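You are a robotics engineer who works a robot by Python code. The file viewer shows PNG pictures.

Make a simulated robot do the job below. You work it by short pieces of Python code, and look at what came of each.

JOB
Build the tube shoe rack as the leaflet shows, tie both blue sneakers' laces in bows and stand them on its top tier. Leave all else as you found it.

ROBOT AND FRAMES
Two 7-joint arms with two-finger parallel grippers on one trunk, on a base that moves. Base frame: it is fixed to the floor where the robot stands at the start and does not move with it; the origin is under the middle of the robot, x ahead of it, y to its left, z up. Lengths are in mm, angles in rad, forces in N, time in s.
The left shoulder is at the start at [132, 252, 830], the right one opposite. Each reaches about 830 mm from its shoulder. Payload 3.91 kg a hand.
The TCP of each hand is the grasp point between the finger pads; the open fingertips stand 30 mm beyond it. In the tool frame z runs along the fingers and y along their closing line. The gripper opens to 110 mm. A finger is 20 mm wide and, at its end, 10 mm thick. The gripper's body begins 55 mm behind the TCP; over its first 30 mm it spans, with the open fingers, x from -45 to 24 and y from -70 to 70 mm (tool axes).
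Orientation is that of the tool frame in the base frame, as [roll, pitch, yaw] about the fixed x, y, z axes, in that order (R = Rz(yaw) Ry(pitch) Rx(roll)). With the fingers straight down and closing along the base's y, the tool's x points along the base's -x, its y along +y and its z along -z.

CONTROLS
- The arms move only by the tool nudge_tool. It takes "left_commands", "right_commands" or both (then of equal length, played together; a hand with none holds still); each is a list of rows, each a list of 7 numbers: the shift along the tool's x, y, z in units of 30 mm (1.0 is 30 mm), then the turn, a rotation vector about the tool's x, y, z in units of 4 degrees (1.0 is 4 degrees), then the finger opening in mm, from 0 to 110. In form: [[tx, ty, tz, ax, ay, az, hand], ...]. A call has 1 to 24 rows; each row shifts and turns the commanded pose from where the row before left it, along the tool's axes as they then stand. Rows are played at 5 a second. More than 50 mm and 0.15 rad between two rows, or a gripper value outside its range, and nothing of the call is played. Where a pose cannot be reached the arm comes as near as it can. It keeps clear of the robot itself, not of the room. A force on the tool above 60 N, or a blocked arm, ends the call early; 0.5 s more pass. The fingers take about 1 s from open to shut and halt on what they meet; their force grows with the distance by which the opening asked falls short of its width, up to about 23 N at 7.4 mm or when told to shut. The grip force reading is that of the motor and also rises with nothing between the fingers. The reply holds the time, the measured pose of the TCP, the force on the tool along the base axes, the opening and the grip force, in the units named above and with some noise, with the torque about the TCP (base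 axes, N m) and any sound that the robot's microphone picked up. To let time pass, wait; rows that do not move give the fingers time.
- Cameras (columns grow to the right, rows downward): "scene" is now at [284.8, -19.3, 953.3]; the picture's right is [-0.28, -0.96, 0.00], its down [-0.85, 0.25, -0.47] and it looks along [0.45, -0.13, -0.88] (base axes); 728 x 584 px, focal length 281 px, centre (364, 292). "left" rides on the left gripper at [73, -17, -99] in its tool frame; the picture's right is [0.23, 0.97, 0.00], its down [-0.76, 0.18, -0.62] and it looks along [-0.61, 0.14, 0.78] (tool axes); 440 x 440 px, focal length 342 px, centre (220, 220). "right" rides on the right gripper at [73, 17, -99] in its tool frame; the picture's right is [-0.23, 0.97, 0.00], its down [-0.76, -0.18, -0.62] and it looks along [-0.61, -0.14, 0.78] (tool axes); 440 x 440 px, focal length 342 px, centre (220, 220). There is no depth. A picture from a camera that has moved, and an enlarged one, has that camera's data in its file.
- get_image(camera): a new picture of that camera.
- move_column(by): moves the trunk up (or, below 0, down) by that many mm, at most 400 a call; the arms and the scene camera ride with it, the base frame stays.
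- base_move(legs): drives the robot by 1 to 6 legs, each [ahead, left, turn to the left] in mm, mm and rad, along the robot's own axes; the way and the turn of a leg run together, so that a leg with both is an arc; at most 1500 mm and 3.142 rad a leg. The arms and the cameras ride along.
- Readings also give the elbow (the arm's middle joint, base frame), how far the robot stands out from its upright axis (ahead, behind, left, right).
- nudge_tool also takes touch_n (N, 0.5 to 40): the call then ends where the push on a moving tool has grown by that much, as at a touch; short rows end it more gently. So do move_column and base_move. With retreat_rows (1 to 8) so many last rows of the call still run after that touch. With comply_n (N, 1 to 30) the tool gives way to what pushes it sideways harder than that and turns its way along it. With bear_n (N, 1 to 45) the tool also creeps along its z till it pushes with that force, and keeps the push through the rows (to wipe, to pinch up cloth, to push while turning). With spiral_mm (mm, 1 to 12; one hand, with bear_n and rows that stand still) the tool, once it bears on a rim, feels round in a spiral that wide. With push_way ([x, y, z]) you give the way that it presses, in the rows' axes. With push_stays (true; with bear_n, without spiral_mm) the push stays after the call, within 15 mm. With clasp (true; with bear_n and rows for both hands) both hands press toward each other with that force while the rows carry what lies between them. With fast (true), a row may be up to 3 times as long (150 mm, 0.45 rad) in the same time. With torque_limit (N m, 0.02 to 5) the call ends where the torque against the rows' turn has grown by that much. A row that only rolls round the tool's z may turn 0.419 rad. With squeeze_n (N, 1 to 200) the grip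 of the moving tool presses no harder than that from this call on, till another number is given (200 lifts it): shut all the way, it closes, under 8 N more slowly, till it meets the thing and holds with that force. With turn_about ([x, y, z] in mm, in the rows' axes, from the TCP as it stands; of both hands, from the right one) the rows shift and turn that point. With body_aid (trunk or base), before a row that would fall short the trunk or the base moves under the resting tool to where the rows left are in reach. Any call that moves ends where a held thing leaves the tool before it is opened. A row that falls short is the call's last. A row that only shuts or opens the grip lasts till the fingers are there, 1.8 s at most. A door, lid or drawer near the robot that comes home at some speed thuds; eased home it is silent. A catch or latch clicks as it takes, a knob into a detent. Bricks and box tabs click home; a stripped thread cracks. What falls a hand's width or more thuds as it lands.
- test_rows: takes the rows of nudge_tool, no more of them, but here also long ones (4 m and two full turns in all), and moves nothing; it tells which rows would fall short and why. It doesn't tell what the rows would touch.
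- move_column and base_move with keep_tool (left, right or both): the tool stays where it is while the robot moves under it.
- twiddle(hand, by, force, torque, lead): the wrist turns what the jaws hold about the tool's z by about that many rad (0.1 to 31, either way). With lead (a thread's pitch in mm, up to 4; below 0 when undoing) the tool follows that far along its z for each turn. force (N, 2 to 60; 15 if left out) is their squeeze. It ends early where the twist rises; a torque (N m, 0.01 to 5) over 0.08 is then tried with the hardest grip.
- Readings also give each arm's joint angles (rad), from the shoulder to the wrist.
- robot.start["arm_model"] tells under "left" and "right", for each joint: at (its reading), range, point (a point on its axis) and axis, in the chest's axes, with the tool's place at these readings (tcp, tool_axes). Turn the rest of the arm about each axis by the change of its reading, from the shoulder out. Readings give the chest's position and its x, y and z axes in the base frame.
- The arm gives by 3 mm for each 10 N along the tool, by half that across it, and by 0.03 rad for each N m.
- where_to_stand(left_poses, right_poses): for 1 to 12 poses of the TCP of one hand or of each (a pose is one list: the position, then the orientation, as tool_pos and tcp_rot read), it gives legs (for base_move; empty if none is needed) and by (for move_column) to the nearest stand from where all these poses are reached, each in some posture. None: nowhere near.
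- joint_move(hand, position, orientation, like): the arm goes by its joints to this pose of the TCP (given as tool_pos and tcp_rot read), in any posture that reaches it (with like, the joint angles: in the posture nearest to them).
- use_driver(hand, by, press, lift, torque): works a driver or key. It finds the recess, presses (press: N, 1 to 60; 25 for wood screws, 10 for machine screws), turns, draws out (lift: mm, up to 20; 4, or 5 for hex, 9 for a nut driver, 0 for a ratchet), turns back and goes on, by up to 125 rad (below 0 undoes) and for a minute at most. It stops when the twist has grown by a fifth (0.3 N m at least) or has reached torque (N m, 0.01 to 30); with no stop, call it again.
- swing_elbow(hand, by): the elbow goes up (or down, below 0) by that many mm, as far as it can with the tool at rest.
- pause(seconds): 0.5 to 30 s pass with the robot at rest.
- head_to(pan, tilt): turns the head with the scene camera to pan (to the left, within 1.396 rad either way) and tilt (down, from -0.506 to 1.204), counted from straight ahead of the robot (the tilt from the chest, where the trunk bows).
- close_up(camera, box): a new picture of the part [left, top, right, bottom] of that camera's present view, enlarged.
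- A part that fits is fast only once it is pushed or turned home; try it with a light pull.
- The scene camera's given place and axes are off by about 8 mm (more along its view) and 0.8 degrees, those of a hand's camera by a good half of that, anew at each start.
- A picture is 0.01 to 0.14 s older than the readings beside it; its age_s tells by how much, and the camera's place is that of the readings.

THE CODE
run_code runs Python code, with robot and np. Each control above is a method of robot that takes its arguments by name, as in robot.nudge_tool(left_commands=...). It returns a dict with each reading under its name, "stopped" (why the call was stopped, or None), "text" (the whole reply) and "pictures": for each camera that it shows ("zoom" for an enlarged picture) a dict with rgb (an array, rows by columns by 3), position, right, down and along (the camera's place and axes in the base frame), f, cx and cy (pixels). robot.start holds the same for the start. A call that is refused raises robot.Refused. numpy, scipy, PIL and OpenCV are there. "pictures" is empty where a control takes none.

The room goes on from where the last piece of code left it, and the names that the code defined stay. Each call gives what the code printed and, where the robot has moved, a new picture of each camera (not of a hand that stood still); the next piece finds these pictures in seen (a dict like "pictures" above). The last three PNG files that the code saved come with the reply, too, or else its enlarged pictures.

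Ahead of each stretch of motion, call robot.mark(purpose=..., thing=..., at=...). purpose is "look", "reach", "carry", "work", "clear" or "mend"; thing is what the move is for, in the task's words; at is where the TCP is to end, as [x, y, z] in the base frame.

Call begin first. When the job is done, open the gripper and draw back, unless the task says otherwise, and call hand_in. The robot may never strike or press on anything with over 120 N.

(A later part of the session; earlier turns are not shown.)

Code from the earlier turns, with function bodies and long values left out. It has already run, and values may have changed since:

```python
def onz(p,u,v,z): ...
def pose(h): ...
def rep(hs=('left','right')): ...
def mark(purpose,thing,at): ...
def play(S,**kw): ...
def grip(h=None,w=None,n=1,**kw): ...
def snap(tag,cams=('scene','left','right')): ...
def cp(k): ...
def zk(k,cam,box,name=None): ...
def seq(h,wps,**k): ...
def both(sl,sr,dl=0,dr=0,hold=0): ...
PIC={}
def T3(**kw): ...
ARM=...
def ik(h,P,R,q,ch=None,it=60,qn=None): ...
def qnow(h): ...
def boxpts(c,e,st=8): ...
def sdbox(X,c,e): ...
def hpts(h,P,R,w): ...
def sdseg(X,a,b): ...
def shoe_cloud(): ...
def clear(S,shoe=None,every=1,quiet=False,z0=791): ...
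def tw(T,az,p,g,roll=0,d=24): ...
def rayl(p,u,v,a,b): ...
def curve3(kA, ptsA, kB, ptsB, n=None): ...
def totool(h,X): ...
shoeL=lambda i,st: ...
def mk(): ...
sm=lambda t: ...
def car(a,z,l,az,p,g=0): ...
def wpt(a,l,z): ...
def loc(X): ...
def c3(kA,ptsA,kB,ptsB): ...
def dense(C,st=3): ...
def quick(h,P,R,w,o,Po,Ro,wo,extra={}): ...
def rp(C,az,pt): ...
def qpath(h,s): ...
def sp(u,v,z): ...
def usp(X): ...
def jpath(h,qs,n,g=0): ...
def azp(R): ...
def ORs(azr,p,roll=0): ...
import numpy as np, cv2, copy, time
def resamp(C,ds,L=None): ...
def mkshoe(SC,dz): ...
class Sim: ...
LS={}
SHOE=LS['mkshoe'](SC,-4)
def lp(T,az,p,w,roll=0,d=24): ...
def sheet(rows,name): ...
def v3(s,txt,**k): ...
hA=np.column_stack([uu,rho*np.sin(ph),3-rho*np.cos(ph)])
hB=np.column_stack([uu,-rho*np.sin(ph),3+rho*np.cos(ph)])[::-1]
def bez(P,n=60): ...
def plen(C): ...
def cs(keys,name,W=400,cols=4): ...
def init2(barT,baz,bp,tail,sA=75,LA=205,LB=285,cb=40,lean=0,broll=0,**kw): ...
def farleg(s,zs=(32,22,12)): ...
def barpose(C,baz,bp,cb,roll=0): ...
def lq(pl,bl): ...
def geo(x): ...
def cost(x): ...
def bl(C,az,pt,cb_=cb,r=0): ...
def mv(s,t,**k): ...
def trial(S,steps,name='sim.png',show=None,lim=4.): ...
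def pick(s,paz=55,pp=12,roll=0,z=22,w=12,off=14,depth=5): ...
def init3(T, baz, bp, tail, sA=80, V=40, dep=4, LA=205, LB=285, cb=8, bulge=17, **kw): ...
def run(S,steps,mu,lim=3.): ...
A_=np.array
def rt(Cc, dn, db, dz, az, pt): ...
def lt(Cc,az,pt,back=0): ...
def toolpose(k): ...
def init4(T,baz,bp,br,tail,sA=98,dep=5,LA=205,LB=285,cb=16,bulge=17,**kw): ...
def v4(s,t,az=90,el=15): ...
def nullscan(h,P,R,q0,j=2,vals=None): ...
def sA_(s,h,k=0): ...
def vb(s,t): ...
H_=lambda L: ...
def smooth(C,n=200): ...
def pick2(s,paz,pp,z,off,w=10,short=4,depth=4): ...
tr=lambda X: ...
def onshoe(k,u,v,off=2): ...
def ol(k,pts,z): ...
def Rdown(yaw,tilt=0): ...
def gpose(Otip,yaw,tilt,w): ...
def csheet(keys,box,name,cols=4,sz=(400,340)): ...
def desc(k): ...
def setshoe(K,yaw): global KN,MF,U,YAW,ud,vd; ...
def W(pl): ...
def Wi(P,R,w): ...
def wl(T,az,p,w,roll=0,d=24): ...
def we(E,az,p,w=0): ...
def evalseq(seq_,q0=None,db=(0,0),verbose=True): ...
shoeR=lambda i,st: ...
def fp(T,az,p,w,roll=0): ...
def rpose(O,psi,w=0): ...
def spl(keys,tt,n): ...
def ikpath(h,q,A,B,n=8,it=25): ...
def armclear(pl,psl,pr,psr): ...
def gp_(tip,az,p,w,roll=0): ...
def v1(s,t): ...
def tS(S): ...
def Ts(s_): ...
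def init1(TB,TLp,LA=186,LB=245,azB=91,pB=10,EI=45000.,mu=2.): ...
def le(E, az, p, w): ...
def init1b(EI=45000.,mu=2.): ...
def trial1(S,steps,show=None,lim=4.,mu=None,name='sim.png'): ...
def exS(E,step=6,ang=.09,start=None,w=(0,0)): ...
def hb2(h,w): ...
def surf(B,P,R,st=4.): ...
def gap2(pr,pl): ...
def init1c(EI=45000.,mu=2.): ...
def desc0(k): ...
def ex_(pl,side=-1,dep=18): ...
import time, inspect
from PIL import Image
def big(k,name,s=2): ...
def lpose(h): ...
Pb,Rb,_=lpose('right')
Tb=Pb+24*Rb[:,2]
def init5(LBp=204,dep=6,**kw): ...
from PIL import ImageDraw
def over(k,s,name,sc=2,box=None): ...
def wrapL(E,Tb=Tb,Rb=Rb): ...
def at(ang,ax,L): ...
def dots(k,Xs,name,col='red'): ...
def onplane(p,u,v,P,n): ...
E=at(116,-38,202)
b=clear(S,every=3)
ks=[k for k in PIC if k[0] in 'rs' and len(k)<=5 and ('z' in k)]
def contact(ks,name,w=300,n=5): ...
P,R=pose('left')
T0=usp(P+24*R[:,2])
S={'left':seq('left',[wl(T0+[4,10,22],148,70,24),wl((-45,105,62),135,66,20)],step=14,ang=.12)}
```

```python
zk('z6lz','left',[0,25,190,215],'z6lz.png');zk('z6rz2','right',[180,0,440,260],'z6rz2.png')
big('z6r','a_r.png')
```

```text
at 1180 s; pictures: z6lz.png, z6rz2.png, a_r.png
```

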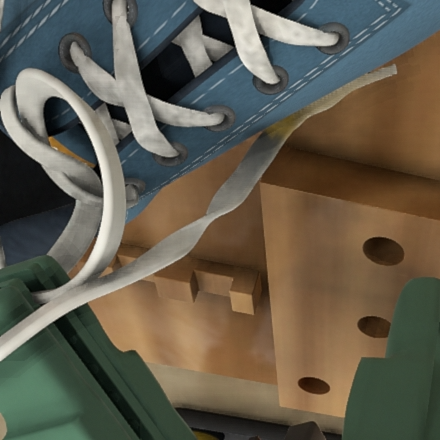

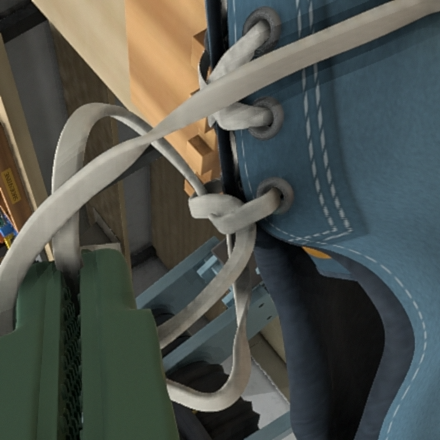

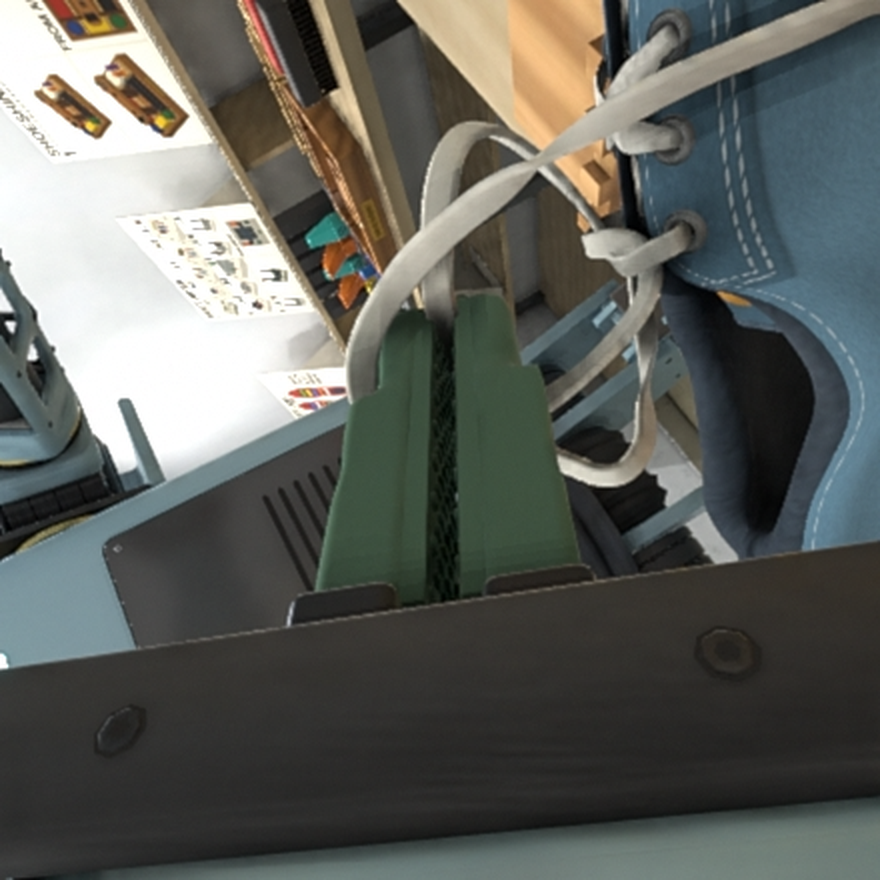

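```python
print(usp(cp('z6l')['position']),usp(cp('z6r')['position']),usp(cp('z6s')['position']))
ptsR=[(2,320),(12,270),(38,228),(75,192),(110,166),(148,139),(195,108),(250,76),(310,50),(370,25),(430,3)]
ptsL=[(-20,365),(0,347),(40,318),(80,295),(130,272),(170,250),(210,217),(235,190),(262,150),(290,120),(340,95),(395,70)]
X=c3('z6rz2',ptsR,'z6lz',ptsL);FL=usp(X);print(FL);print('bar',np.round((FL-Tb)@Rb,1).tolist())
print('twist',usp(T3(z6rz2=(148,139),z6lz=(210,217))[0]))
X=c3('z6rz2',ptsR[:6],'z6z2',[(425,330),(400,295),(365,270),(330,252),(298,238)]);print(usp(X))
rR=[(68,262),(66,215),(66,165),(76,125),(100,108),(135,122),(170,155),(198,188)]
rL=[(45,297),(85,277),(108,240),(113,190),(100,135),(70,90),(35,75),(22,110),(50,160),(80,185)]
X=c3('z6rz2',rR,'z6lz',rL);RG=usp(X);print(RG)
X=c3('z6rz2',rR,'z6z2',[(305,262),(270,258),(225,278),(197,330),(198,385),(222,435),(265,460),(310,455)]);print(usp(X))
print('B end on board',usp(onz(cp('z6lz'),397,69,792.5)))
```

```text
[ 52.4 177.3 147. ] [-134.1   39.8   64.2] [ 278.1 -183.1  537.8]
res [0.2, 0.0, 0.2, 0.4, 0.0, 0.2, 0.2, 0.2, 0.0, 0.4, 0.2]
[[  2.2   3.4  63. ]
 [  0.1  13.   55. ]
 [ -4.5  19.1  45.6]
 [-10.4  22.4  36.2]
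 [-15.   24.1  28.2]
 [-18.4  25.4  19.9]
 [-21.9  26.3  10.4]
 [-25.   26.8  -0.6]
 [-27.6  25.6 -11.8]
 [-30.2  24.5 -22.9]
 [-33.4  22.9 -32.8]]
bar [[0.4, 20.3, -3.2], [11.4, 14.7, -0.2], [20.0, 6.2, 0.3], [26.2, -3.5, -0.9], [30.4, -11.8, -1.8], [33.9, -20.2, -1.5], [37.3, -29.7, -1.0], [40.4, -40.7, 0.3], [41.8, -52.0, 1.9], [43.3, -63.3, 3.4], [44.3, -73.8, 3.9]]
twist [-19.   27.7  17.6]
res [0.0, 0.0, 0.0, 0.0, 0.0, 0.0]
[[  0.3   3.9  63. ]
 [ -2.5  13.5  55.2]
 [ -7.1  19.4  46.1]
 [-12.8  22.9  36.6]
 [-17.6  24.5  29. ]
 [-22.5  25.8  21.5]]
res [0.2, 0.0, 0.2, 0.2, 0.2, 0.0, 0.0, 0.0]
[[-2.5  8.5 43. ]
 [-4.2 18.3 38.7]
 [-1.1 27.3 32.9]
 [ 5.1 33.1 25.4]
 [17.2 33.1 14.7]
 [16.2 26.2  8.1]
 [ 2.1 17.   8.7]
 [-5.1  8.5  8.5]]
res [0.2, 0.0, 0.0, 0.8, 0.0, 0.0, 0.2, 0.0]
[[ 34.4  -0.2  37. ]
 [ -6.6  18.7  39.2]
 [ -2.4  27.4  33.3]
 [  0.8  33.   26.4]
 [  1.5  34.   19.8]
 [-15.6  29.1  20. ]
 [ 17.9  14.4   2.3]
 [ 12.7   4.1   0.8]]
B end on board [ -67.7   24.3 -100.5]
at 1180 s; pictures: none, as the robot has not moved
```

```python
def init6(**kw):
    x,z=Rb[:,0],Rb[:,2];E=Tb+z*1
    a0=np.vstack([[-14,0,-5],[-13,1,0],hA,[13,4,3]])
    a=np.vstack([a0,smooth([[13,4,3],[18,16,4],[15,29,12],[5,34,24],[-2,27,33],[-4,18,39],E+10*x])[1:],E,smooth([E-10*x,[0,-28,38],[-5,-41,24],[3,-36,8],[18,-14,0],[33,7,-18]])])
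    A=LS['resamp'](a,3,plen(a))
    b0=np.vstack([[14,0,-5],[13,-1,0],hB,[-12,-5,4]])
    b=np.vstack([b0,smooth([[-12,-5,4],[-14.5,-11,11],[-12.9,-15,19.6],[-7.5,-18.5,31],[-3.5,-16,49],[0,-7,60],[0.5,3.4,61],[-1.5,13,54],[-5.8,19.2,45.8],[-11.5,22.6,36.4],[-16,24.3,28.6],[-19.5,25.6,20],[-22.5,26.3,10.4],[-25.5,26.8,-.6],[-30.5,24.5,-23],[-38,22,-45],[-50,22,-85],[-66,24,-99]])[1:]])
    B=LS['resamp'](b,3,plen(b));print('A',plen(a)-plen(a0),'B',plen(b)-plen(b0))
    kw.setdefault('EI',35000.)
    s=LS['Sim']([A,B],SHOE,**kw);s.l0=plen(b0);s.hand['left']=(Pb,Rb,3.0);s.h0=dict(s.hand);s.grab('left')
    s.fix=np.array([0,3,7,s.off[1],s.off[1]+3,s.off[1]+7]);s.fx=s.x[s.fix].copy();return s
S6=init6();r0=v4(S6,'measured');print(farleg(S6));S6.relax(40);print(farleg(S6))
sheet([r0,v4(S6,'relaxed')],'sim.png');over('z6rz2',S6,'a_r.png',1);over('z6z2',S6,'a_s.png',1)
```

```text
A 219.3543731198356 B 262.0836475068889
[(118, [-15.0, 24.0, 31.0]), (130, [-20.0, 26.0, 20.0]), (139, [-22.0, 26.0, 11.0])]
[(112, [-4.0, 24.0, 31.0]), (124, [-9.0, 26.0, 20.0]), (136, [-14.0, 27.0, 9.0])]
at 1180 s; pictures: sim.png, a_r.png, a_s.png
```

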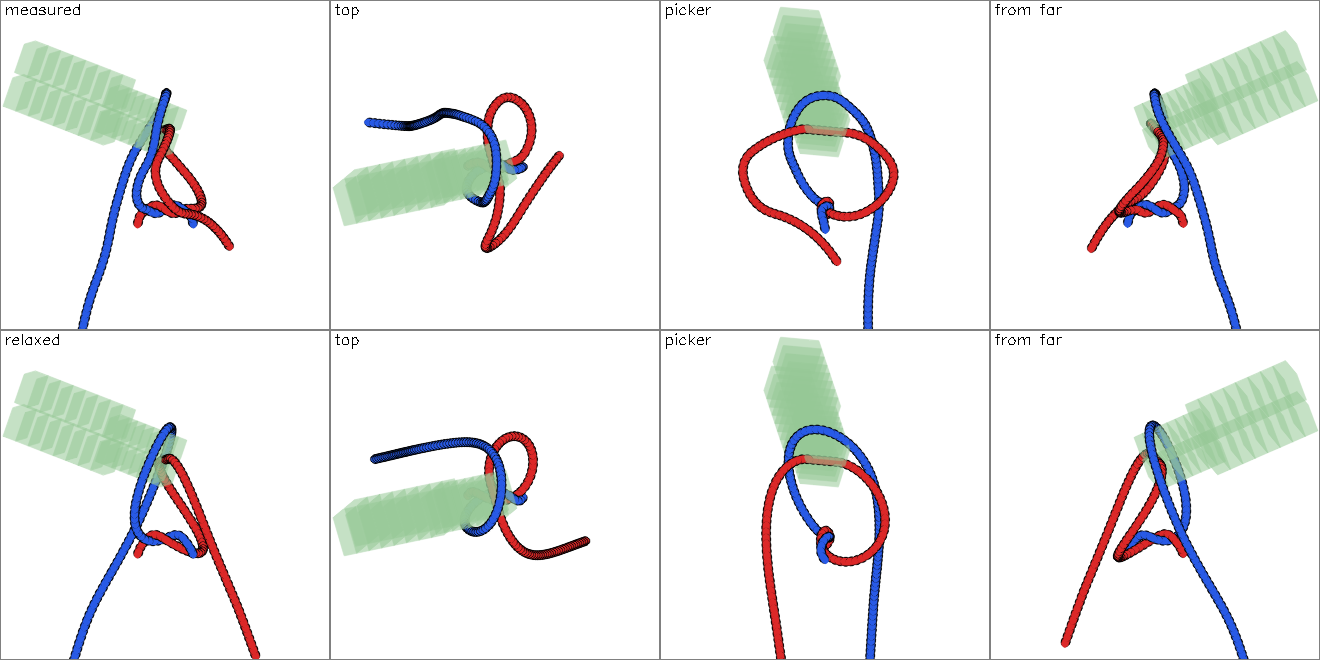

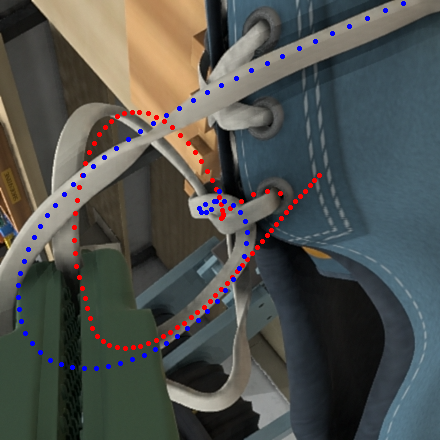

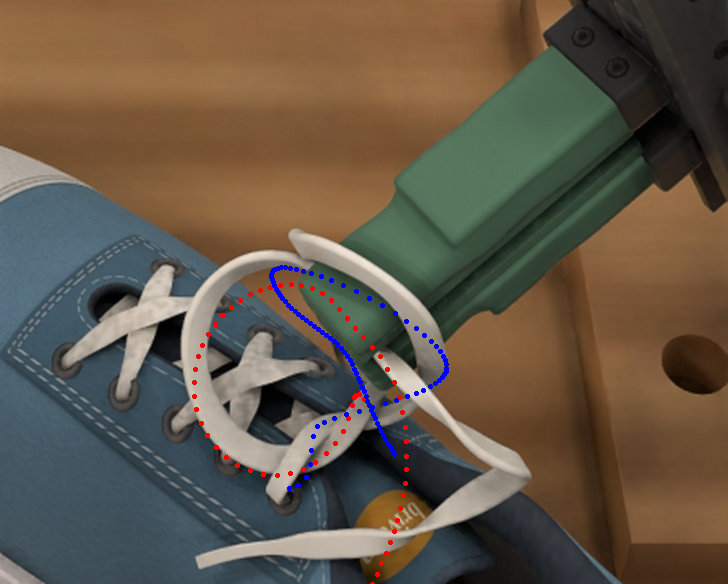

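```python
def picked(paz=62,pp=7,z=14,depth=8,bar=None,mu=1.5):
    s=init6();s.mu=mu;B=s.x[s.off[1]:];j=B[:60,2].argmax();k=j+np.argmax(B[j:,2]<z);T=B[k]*.5+B[k-1]*.5;T[2]=z
    p=lp(T,paz,pp,3)[1][:,2];T=T+p*(depth-6);s.hand['right']=lp(T,paz,pp,3.0);s.h0=dict(s.hand)
    P,R,_=s.hand['right']
    for i in range(k-4,k+4): B[i]-=R[:,1]*((B[i]-P)@R[:,1])
    s.grab('right');s.relax(15);print(T.round(1),(A_(s.att['right'][0])-s.off[1])*3-round(s.l0),np.round(lq(s.hand['right'],s.hand['left']),1));return s,T
SP,TP=picked()
EX=[(((3,3,42),-80,45,82),((3,18,12),70,12,0)),(((-4,4,36),-84,76,84),((10,12,12),85,16,0)),(((-9,12,36),-86,82,84),((15,0,13),90,24,0)),(((-14,18,34),-86,78,84),((24,-15,13),95,36,0)),(((-32,15,24),-86,76,48),((46,-17,12),78,38,18)),(((-44,5,14),-88,78,10),((66,-8,9),45,42,52)),(((-48,2,9),-90,80,0),((86,-2,7),22,46,74))]
t0=time.time();rows=[v4(SP,'picked')];sheet(rows,'a.png');SE=trial(SP,EX,name='sim.png');print(time.time()-t0)
```

```text
A 219.3543731198356 B 262.0836475068889
[-23.6  27.1  13.8] [128 131 134 137 140 143 146] [ 1.6 60.5  3.2 32. ]
0 ('ok', array([0.4 , 0.02])) [0.2 0.4] [ 7.  87.2  5.1 32.1]
1 ('ok', array([3.07, 0.56])) [1.84 5.7 ] [10.1 57.4  4.  29.9]
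2 ('STOP 0.22', array([4.02, 1.85])) [1.95 9.13] [10.  53.7  3.3 30.2]
11.731505393981934
at 1180 s; pictures: a.png, sim.png
```

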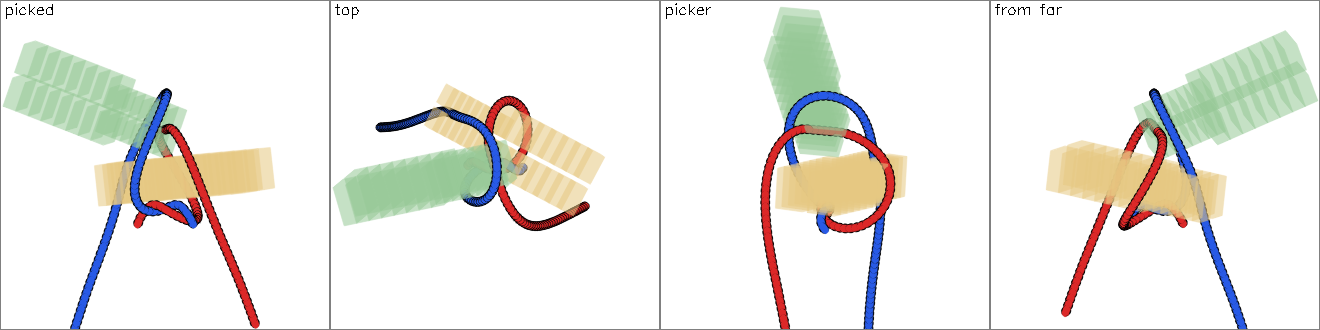

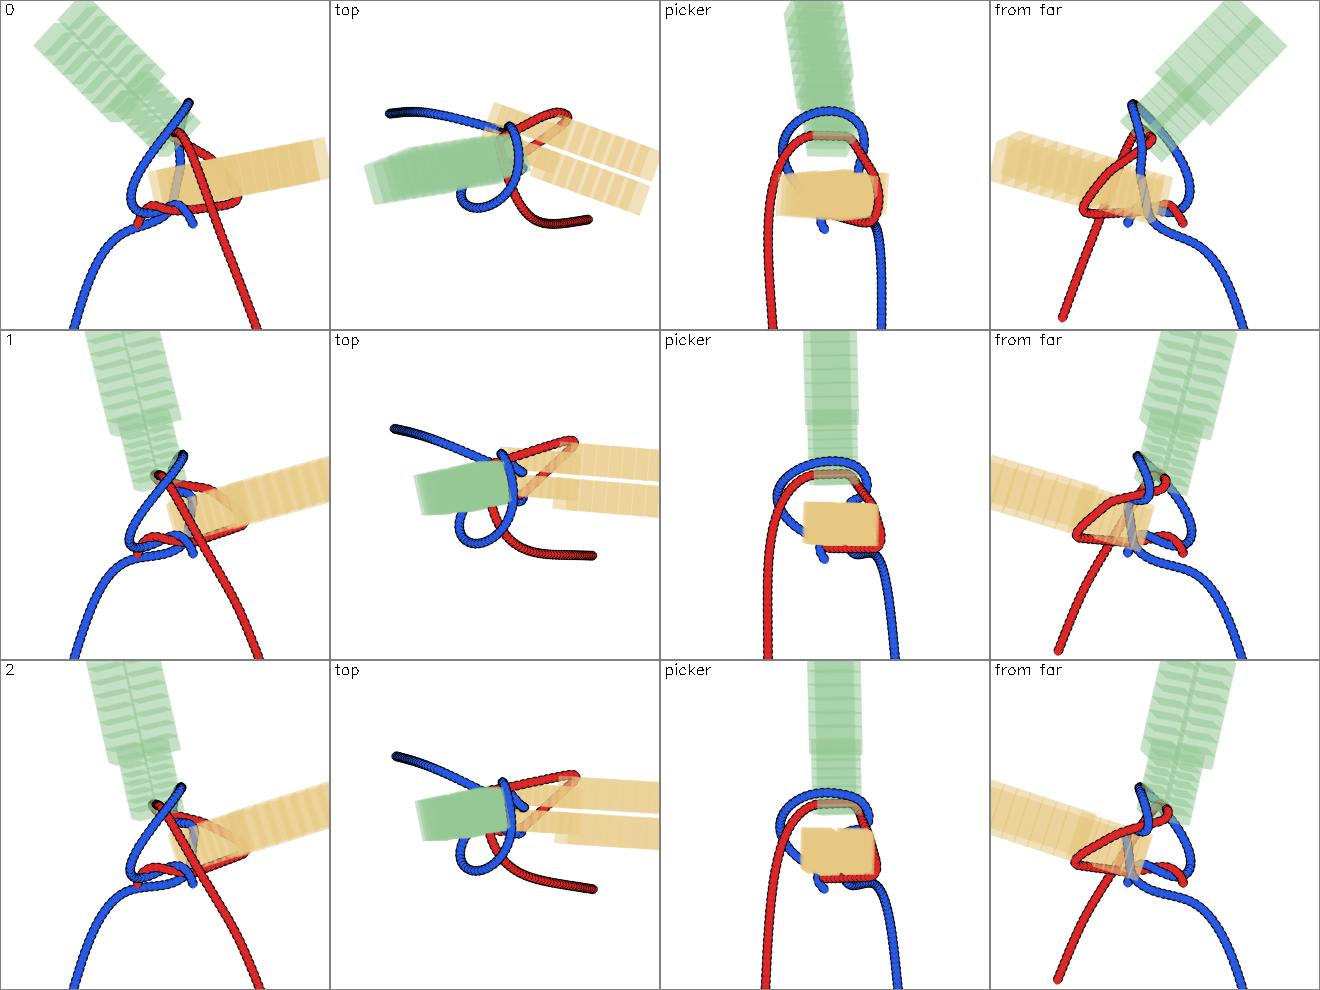

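```python
import os;print(os.cpu_count())
b0=((-1.3,-1.4,43.3),-77.7,21.8,79)
EX2=[(b0,((-12,15,14),66,9,0)),(((-1,1,43),-79,32,80),((0,8,13),72,12,0)),(((-4,7,39),-83,62,82),((8,4,13),82,17,0)),(((-9,13,36),-86,80,84),((16,-4,13),90,25,0))]+EX[3:]
t0=time.time();SE=trial(SP,EX2,name='sim.png',show=[0,1,2,3,4]);print(time.time()-t0)
```

```text
2
0 ('ok', array([0.  , 0.04])) [0.   0.04] [ 2.7 68.3  6.8 31.9]
1 ('ok', array([0.67, 0.93])) [0.12 5.4 ] [ 6.3 81.9  4.6 32. ]
2 ('ok', array([1.95, 2.47])) [0.25 0.68] [10.4 78.4  4.1 31.1]
3 ('ok', array([0.04, 1.24])) [0.31 0.47] [12.1 42.3  4.2 30.8]
4 ('ok', array([0.02, 0.17])) [0.06 0.17] [23.2 33.8  6.8 29.5]
5 ('ok', array([0.02, 0.02])) [0.09 0.01] [59.4 90.3 23.2 24. ]
6 ('ok', array([0.03, 0.03])) [0.02 0.14] [85.6 76.  30.6 19. ]
7 ('ok', array([0.06, 0.08])) [0.01 0.28] [104.4  56.   48.9  18.6]
45.68332004547119
at 1180 s; pictures: sim.png
```

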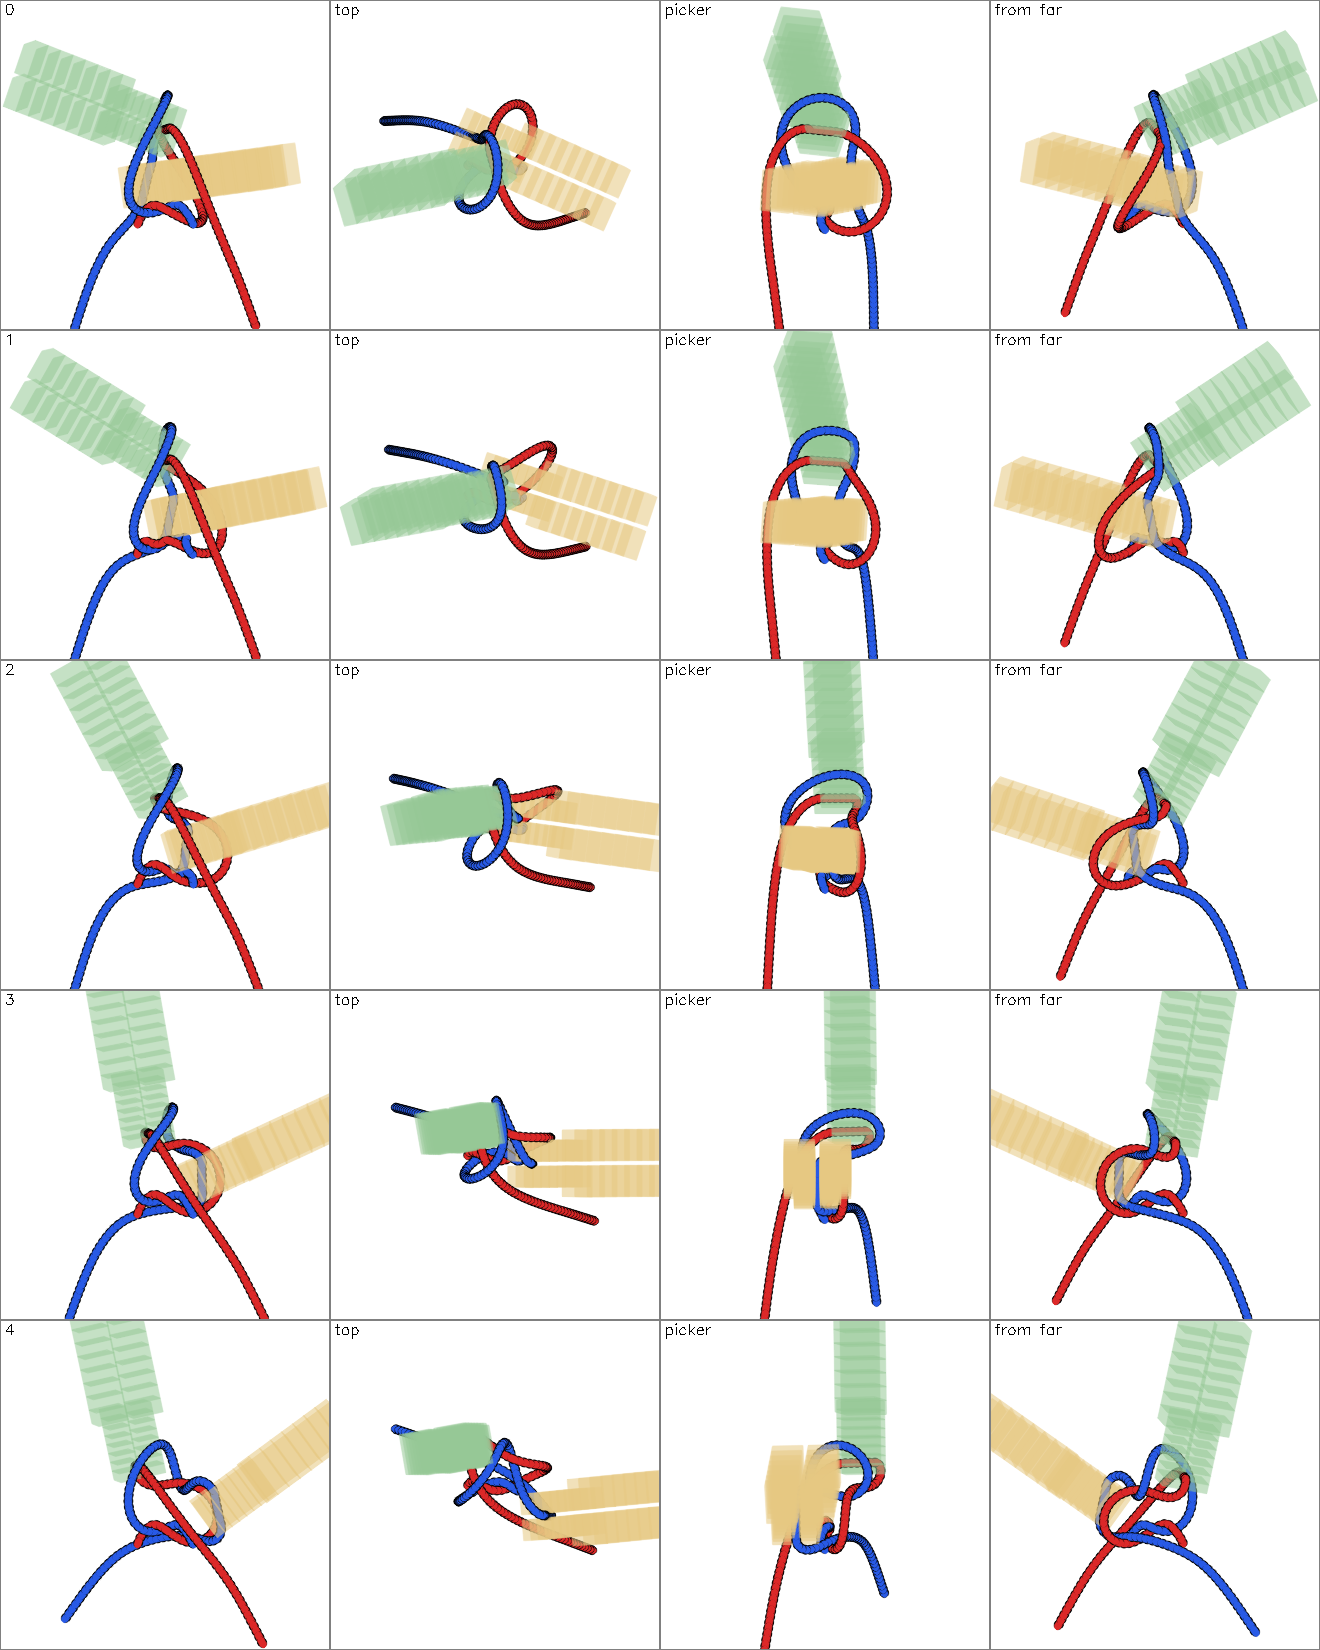

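```python
CMD={}
b1=((0.5,-2,45),-77.7,21.8,78)
EX3=[(b1,((-11,15,15.5),66,9,0)),(((0,0.5,45),-79,33,79),((1,8,16),72,12,0)),(((-3,7,42),-83,62,82),((9,4,16),82,17,0)),(((-8,13,38),-86,80,84),((17,-4,15),90,25,0)),(((-14,18,35),-86,78,84),((25,-15,14),95,36,0)),(((-34,15,24),-86,76,48),((46,-17,12),78,38,18)),(((-48,5,14),-88,78,10),((64,-8,9),45,42,52)),(((-55,2,9),-90,80,0),((80,-2,7),22,46,74))]
app=[wl((25,95,85),108,56,8),wl((62,30,62),80,32,4),wl((55,-16,32),62,13,4)]
sl=seq('left',app,step=22,ang=.13,blend=20);print(len(sl))
sr=[wl(b1[0],b1[1],b1[2],0,b1[3])]*len(sl)
S={'left':sl};clear(S,every=2);tS(S)
def qs(h,s_,q=None):
    q=qnow(h) if q is None else q;o=[];e_=[]
    for P,R,w in s_: q,e,ps=ik(h,P,R,q,it=30);o.append(q.copy());e_.append(e)
    return np.array(o),e_
ins=[wl((32,-4,22),62,9,4),wl((4,12,17),62,7,4),wl((-12,20,15),62,7,10),wl((-23,27,14.5),62,7,10)]
st={'left':ins[-1],'right':sr[-1]}
SX=exS(EX3,start=st)
full={'left':sl+ins+SX['left'],'right':sr+[sr[-1]]*4+SX['right']}
for h in full:
    q,e=qs(h,full[h]);print(h,np.round(ARM[h]['rng'].T,2).tolist());print(np.round(q[::5],2));print(np.max(np.array(e),axis=0))
clear(full,every=2)
print([gap2(sr[-1],p) for p in ins]);print(min(gap2(a,b) for a,b in zip(SX['right'],SX['left'])))
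```

```text
14
arms 212.8@13  | fingers 35.4@12 ltipb/tipb | hand-arm 146.5@13 lbody | hands 74.2@0 ldark/body | l_armz 77.9@13  | l_bench 55.8@13 cam | l_jmarg 37.3@8  | l_shoe 85.6@13 body | l_tipbench 122.9@13 tipa | l_tipshoe 38.0@13 tipb | rack 64.2@13 lcam
every row is in reach
left [[-1.15, -0.4, -2.57, 0.03, -2.86, -2.01, -3.0], [2.97, 2.57, 2.57, 2.51, 2.86, 2.01, 3.0]]
[[ 1.32  0.18 -1.13  1.2   1.3  -1.36 -0.64]
 [ 1.05  0.5  -1.08  1.91  0.85 -1.16  0.22]
 [ 0.56  0.39 -1.11  2.14 -0.25 -1.09  0.83]
 [ 0.42  0.15 -1.1   1.72 -1.02 -0.85  1.3 ]
 [ 0.47  0.17 -1.1   1.7  -0.89 -0.8   1.25]
 [ 0.54  0.29 -1.16  1.83 -0.61 -0.75  1.1 ]
 [ 0.68  0.4  -1.25  1.89 -0.32 -0.72  0.99]
 [ 0.93  0.46 -1.41  1.95  0.15 -0.82  0.82]
 [ 0.84  0.4  -1.33  2.01  0.09 -1.06  1.03]
 [ 0.67  0.3  -1.23  2.04 -0.11 -1.28  1.31]
 [ 0.53  0.16 -1.14  2.   -0.33 -1.46  1.6 ]
 [ 0.44  0.01 -1.05  1.93 -0.49 -1.61  1.86]
 [ 0.37 -0.12 -0.99  1.85 -0.67 -1.7   2.14]]
0.7922773255430549
right [[-1.15, -0.4, -2.57, 0.03, -2.86, -2.01, -3.0], [2.97, 2.57, 2.57, 2.51, 2.86, 2.01, 3.0]]
[[ 0.89  0.2  -0.44  1.04  1.63 -1.89 -2.97]
 [ 0.89  0.2  -0.44  1.04  1.63 -1.89 -2.97]
 [ 0.89  0.2  -0.44  1.04  1.63 -1.89 -2.97]
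 [ 0.89  0.2  -0.44  1.04  1.63 -1.89 -2.97]
 [ 0.89  0.2  -0.44  1.04  1.63 -1.89 -2.97]
 [ 0.94  0.24 -0.57  1.25  1.43 -1.86 -2.89]
 [ 1.02  0.26 -0.75  1.44  1.17 -1.87 -2.82]
 [ 1.07  0.24 -0.87  1.47  1.03 -1.87 -2.83]
 [ 1.05  0.23 -0.81  1.41  1.   -1.88 -2.55]
 [ 1.02  0.22 -0.74  1.39  0.95 -1.89 -2.23]
 [ 0.99  0.21 -0.71  1.39  0.9  -1.91 -2.  ]
 [ 0.97  0.2  -0.67  1.39  0.85 -1.93 -1.77]
 [ 0.96  0.2  -0.67  1.39  0.82 -1.93 -1.7 ]]
0.6624857986004644
arms 79.3@64  | fingers 2.6@18 rtipa/finb | hand-arm 30.2@64 lcam | hands 33.9@18 rtipb/body | l_armz 78.3@14  | l_bench 25.8@16 cam | l_jmarg 18.2@64  | l_shoe 5.3@18 body | l_tipbench 95.4@62 tipa | l_tipshoe 5.9@34 tipa | r_armz 168.4@20  | r_bench 107.9@0 body | r_jmarg 3.4@20  | r_shoe 65.4@0 body | r_tipbench 103.4@64 tipb | r_tipshoe 21.7@52 tipb | rack 42.6@28 lcam
[(14.9, 'ltipb', 'rtipa'), (3.9, 'ltipb', 'rtipa'), (3.6, 'ltipb', 'rtipa'), (2.3, 'lfinb', 'rtipa')]
(2.7, 'ltipb', 'rtipa')
at 1180 s; pictures: scene
```

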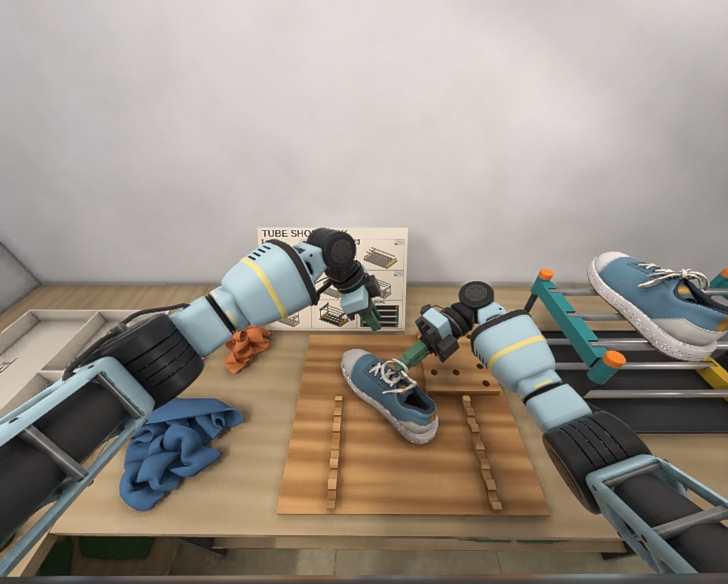

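```python
CMD={}
mark('reach','lace of the right blue sneaker',ins[-1][0])
b1=((1,-2,45.5),-77.7,21.8,78)
sl=seq('left',[wl((25,95,85),108,56,8),wl((64,32,62),80,32,4),wl((56,-15,32),62,13,4),wl((44,-9,26.5),62,11,4)],step=22,ang=.13,blend=20)
sr=seq('right',[wl(b1[0],b1[1],b1[2],0,b1[3])],n=8)
S=both(sl,sr,dr=len(sl)-len(sr));b=clear(S,every=2);tS(S)
play(S,touch_n=6);rep()
snap('z7');zk('z7lz','left',[110,10,330,230],'z7lz.png');zk('z7rz','right',[150,10,410,270],'z7rz.png');zk('z7z','scene',[365,340,435,410],'z7z.png')
```

```text
arms 211.6@13  | fingers 24.7@13 ltipb/tipa | hand-arm 144.6@13 lbody | hands 74.5@0 rbody/dark | l_armz 77.5@12  | l_bench 45.8@13 cam | l_jmarg 35.0@8  | l_shoe 70.6@13 body | l_tipbench 117.5@13 tipa | l_tipshoe 26.8@13 tipb | r_armz 166.3@4  | r_bench 106.4@0 body | r_jmarg 0.0@0  | r_shoe 65.3@13 body | r_tipbench 131.5@0 tipa | r_tipshoe 32.6@0 tipa | rack 57.9@13 lcam
every row is in reach
left P [697.35 327.24 923.9 ] z [0.939, -0.286, -0.194] y [0.291, 0.957, 0.002] F [-0.41  0.3  -0.1 ] T [-0.04, 0.01, -0.01] w 4.1 gf 0.1 q [0.34, 0.22, -1.13, 1.92, -0.92, -0.96, 1.16]
right P [768.15 275.85 947.2 ] z [-0.502, 0.779, -0.375] y [0.03, -0.418, -0.908] F [-0.7  -0.34  0.2 ] T [0.04, -0.04, 0.0] w 2.7 gf 22.8 q [0.9, 0.23, -0.49, 1.06, 1.68, -1.86, -2.97]
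t 1190.3 stopped None []
at 1190 s; pictures: scene, right, left, z7lz.png, z7rz.png, z7z.png
```

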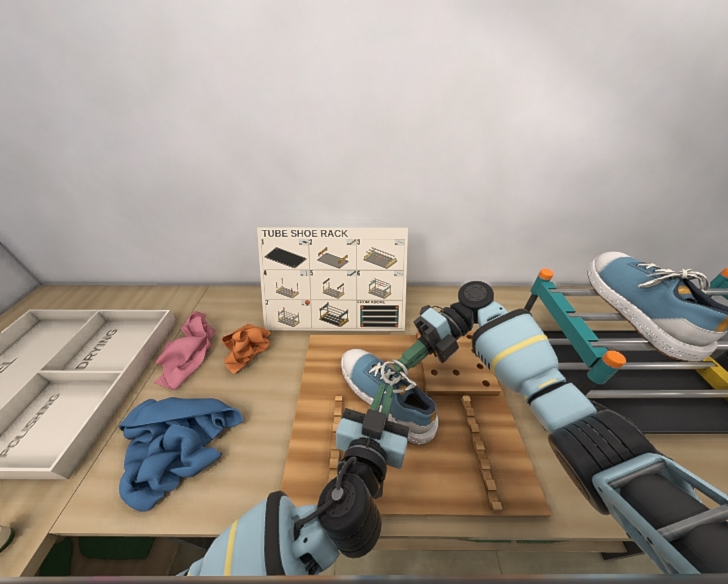

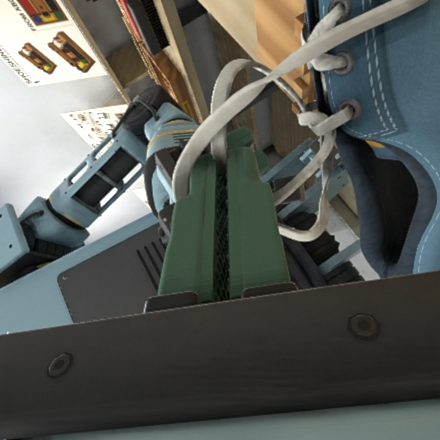

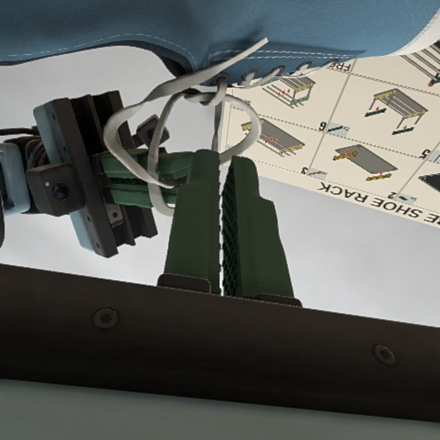

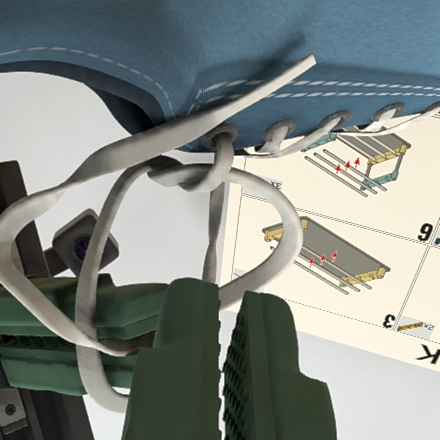

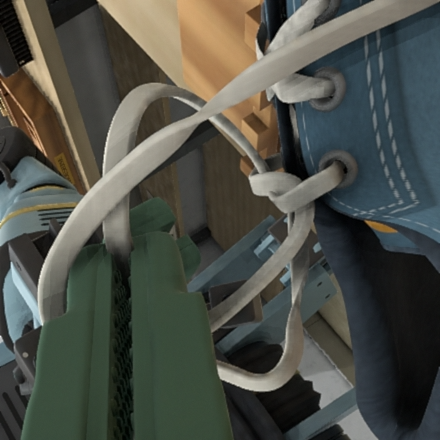

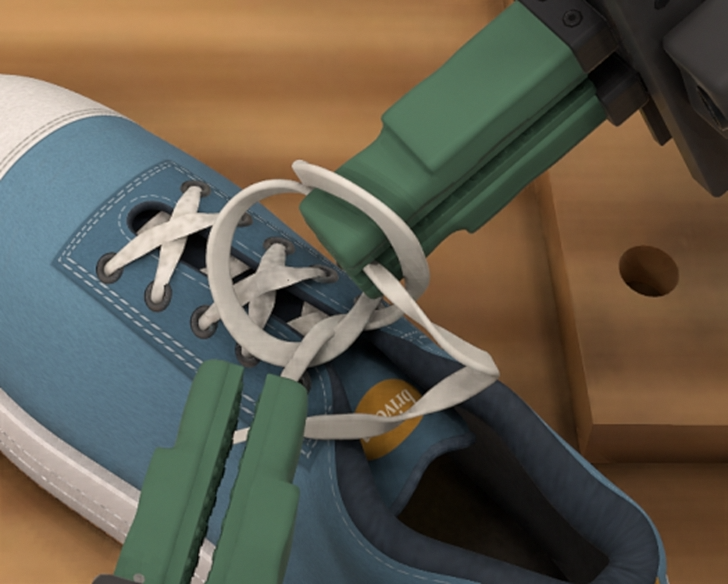

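```python
print(usp(cp('z7l')['position']),usp(cp('z7r')['position']))
fR=[(54,318),(62,258),(85,215),(125,172),(165,142),(202,116),(250,82),(300,52),(360,22),(410,2)]
X=c3('z7lz',[(219,170),(217,195),(214,225),(212,252),(212,275)],'z7rz',fR);print(usp(X))
print('twist',usp(T3(z7lz=(212,254),z7rz=(202,116))[0]))
rR=[(118,245),(116,200),(118,150),(130,108),(158,90),(195,103),(232,135),(262,168)]
X=c3('z7lz',[(240,178),(270,195),(290,225),(288,255),(262,282),(232,298)],'z7z',[(300,187),(262,190),(228,215),(214,265),(224,315),(255,348),(290,355),(330,340)]);print(usp(X))
X=c3('z7lz',[(312,60),(270,82),(215,117),(150,145),(85,172),(40,205),(12,232),(30,290),(80,335),(125,350)],'z7z',[(235,436),(300,428),(380,425),(430,405),(470,385),(495,372),(455,345),(410,312),(370,268)]);print(usp(X))
print('knot top',usp(T3(z7lz=(200,190),z7rz=(253,182))[0]))
# shoe ridge points near the far leg
for a,b in[((362,300),None)]: pass
Pl,Rl=pose('left');Pr,Rr=pose('right')
cl=[Pl+Rl@A_([x,y,30]) for x in(-10,10) for y in(-12,-2,2,12)];cr=[Pr+Rr@A_([x,y,30]) for x in(-10,10) for y in(-11.3,11.3)]
dots('z7lz',np.array(cl+cr),'a.png');dots('z7rz',np.array(cl+cr),'b.png');dots('z7z',np.array(cl+cr),'c.png')
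```

```text
[160.9 -86.5 -22.1] [-132.    38.6   65.5]
res [0.2, 0.0, 0.4, 0.0, 0.4]
[[-18.3  25.6   3.8]
 [-15.8  25.2  10.4]
 [-12.   24.1  18.5]
 [ -9.   23.4  25.5]
 [ -4.6  22.3  31.2]]
twist [-14.3  25.3  23.7]
res [0.2, 0.0, 0.2, 1.8, 0.0, 0.0]
[[-20.8  35.1   5.5]
 [ 18.6  18.6   2.4]
 [ 13.1  31.4  10.3]
 [ 17.   29.2  17.2]
 [ 26.2  17.2  22.2]
 [  1.3  27.   35.7]]
res [4.2, 0.0, 0.2, 0.2, 0.0, 0.2, 0.0, 0.2, 0.2, 0.2]
[[ 28.8  10.5 -27.8]
 [ 27.5   4.7 -21.9]
 [ 23.6  -4.5 -12.8]
 [ 17.9 -15.7  -4.3]
 [-13.  -17.1   8.7]
 [  5.5 -33.9  13.9]
 [  1.5 -38.6  21.7]
 [ 15.7 -37.8  30.5]
 [  6.7 -20.5  45.3]
 [ 40.  -24.3  34.2]]
knot top [15.3 -0.   3.5]
at 1190 s; pictures: a.png, b.png, c.png
```

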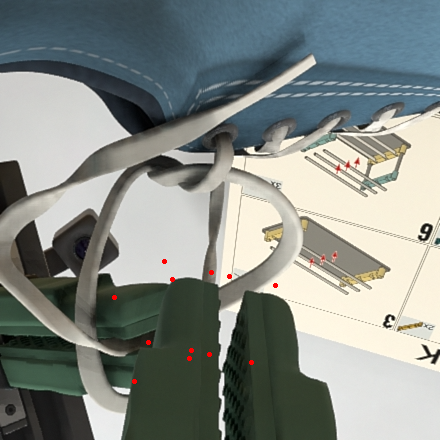

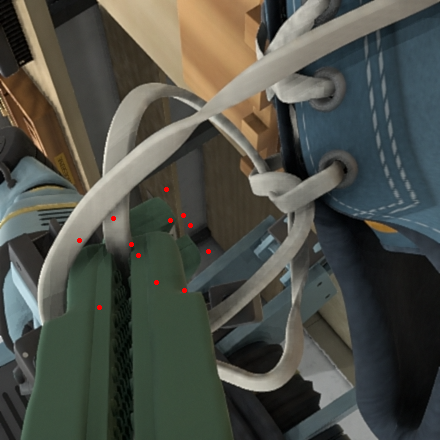

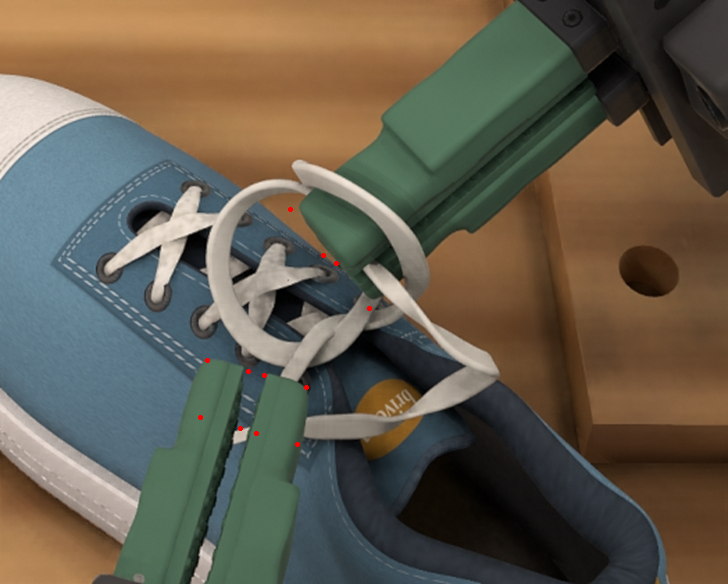

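```python
pa=A_([-np.sin(np.radians(62)),np.cos(np.radians(62)),0]);na=A_([pa[1],-pa[0],0])
def alz(a,l,z): return a*pa+l*na+[0,0,z]
sl=seq('left',[wl(alz(-20,10,20.5),62,9,4),wl(alz(7,10,16.5),62,8,4),wl(alz(14,14.3,15.5),62,8,11)],step=6,ang=.08,blend=0)
S={'left':sl};print(len(sl),[round(w,1) for _,_,w in sl]);print(min(gap2((*pose('right'),3),p) for p in sl));clear(S,every=3)
play(S,touch_n=3);rep()
snap('z8');zk('z8lz','left',[140,40,300,200],'z8lz.png');zk('z8rz','right',[180,10,360,190],'z8rz.png');zk('z8z','scene',[365,345,425,405],'z8z.png')
```

```text
11 [4.0, 4.0, 4.0, 4.0, 4.0, 4.0, 4.0, 4.0, 4.0, 8.7, 11.0]
(3.4, 'ltipb', 'rtipa')
arms 197.1@10  | fingers 3.2@6 rtipa/tipb | hand-arm 124.3@10 rtipb | hands 44.6@10 rtipb/body | l_armz 75.7@0  | l_bench 28.4@10 cam | l_jmarg 54.1@10  | l_shoe 13.5@10 body | l_tipbench 106.8@10 tipb | l_tipshoe 8.5@9 tipb | rack 57.5@0 lcam
left P [754.24 309.99 911.  ] z [0.948, -0.285, -0.142] y [0.288, 0.958, -0.0] F [ 0.89  0.25 -0.5 ] T [0.02, 0.02, 0.0] w 11.3 gf 0.1 q [0.44, 0.14, -1.09, 1.69, -0.97, -0.85, 1.28]
right P [768.1  275.99 947.2 ] z [-0.502, 0.779, -0.375] y [0.03, -0.418, -0.908] F [-0.35 -0.28  0.  ] T [0.0, -0.02, 0.0] w 2.7 gf 23.0 q [0.9, 0.23, -0.5, 1.06, 1.68, -1.86, -2.97]
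t 1193.3 stopped None []
at 1193 s; pictures: scene, left, z8lz.png, z8rz.png, z8z.png
```

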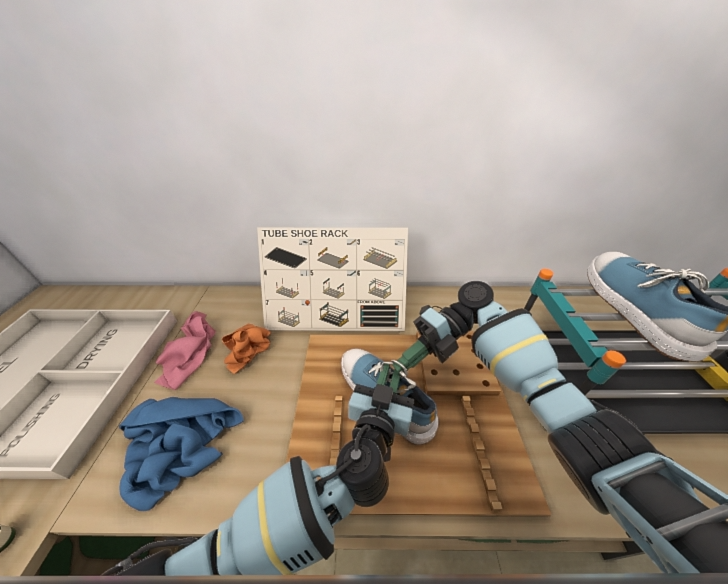

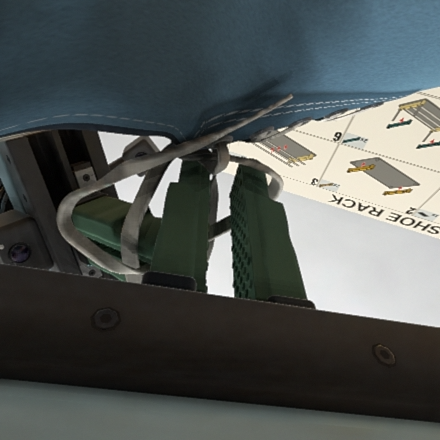

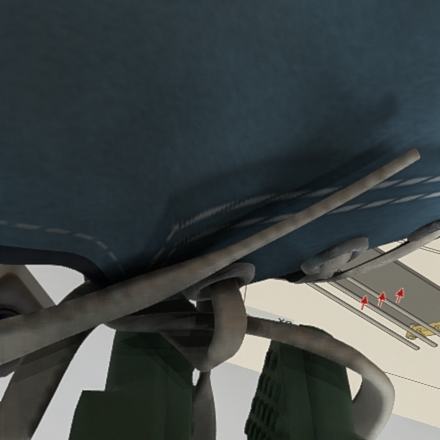

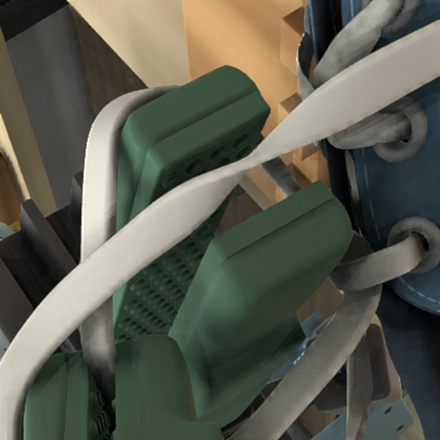

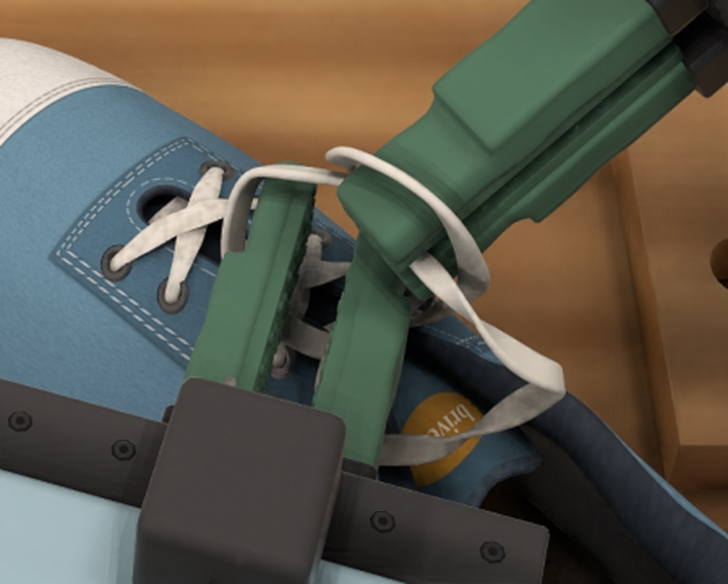

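```python
zk('z8lz2','left',[170,130,290,250],'z8lz2.png')
X,e=T3(z8lz=(203,374),z8rz=(246,168));print(usp(X),e,np.round(totool('left',X),1))
Pl,Rl=pose('left')
for d in(30,34,38,42):
    print(d,[np.round(totool('left',onplane(cp('z8lz'),u,v,Pl+Rl[:,2]*d,Rl[:,2])),1).tolist() for u,v in[(203,374),(204,405),(204,435)]])
for y in(-3,0,3):
    print(y,[np.round(totool('left',onplane(cp('z8rz'),u,v,Pl+Rl[:,1]*y,Rl[:,1])),1).tolist() for u,v in[(130,243),(190,200),(246,168),(310,118),(380,78)]])
cl=[Pl+Rl@A_([x,y,30]) for x in(-10,10) for y in(-15.6,-5.6,5.6,15.6)]
dots('z8rz',np.array(cl),'b.png');dots('z8lz2',np.array(cl),'a.png')
```

```text
[-14.8  22.5  17.5] [1.2, 1.2] [-4.3 -1.3 33.2]
30 [[-3.8, -1.5, 30.0], [-9.6, -0.1, 30.0], [-15.4, 1.2, 30.0]]
34 [[-6.2, -1.1, 34.0], [-12.1, 0.4, 34.0], [-18.2, 1.7, 34.0]]
38 [[-8.6, -0.6, 38.0], [-14.7, 0.9, 38.0], [-20.9, 2.3, 38.0]]
42 [[-11.0, -0.2, 42.0], [-17.2, 1.4, 42.0], [-23.6, 2.8, 42.0]]
-3 [[-23.8, -3.0, 34.2], [-14.8, -3.0, 37.3], [-5.7, -3.0, 37.8], [3.2, -3.0, 42.2], [14.7, -3.0, 42.8]]
0 [[-20.5, -0.0, 26.5], [-10.8, -0.0, 29.9], [-1.0, 0.0, 30.3], [8.6, -0.0, 35.1], [20.9, -0.0, 35.8]]
3 [[-17.2, 3.0, 18.8], [-6.8, 3.0, 22.4], [3.7, 3.0, 22.9], [13.9, 3.0, 28.0], [27.2, 3.0, 28.7]]
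at 1193 s; pictures: z8lz2.png, b.png, a.png
```

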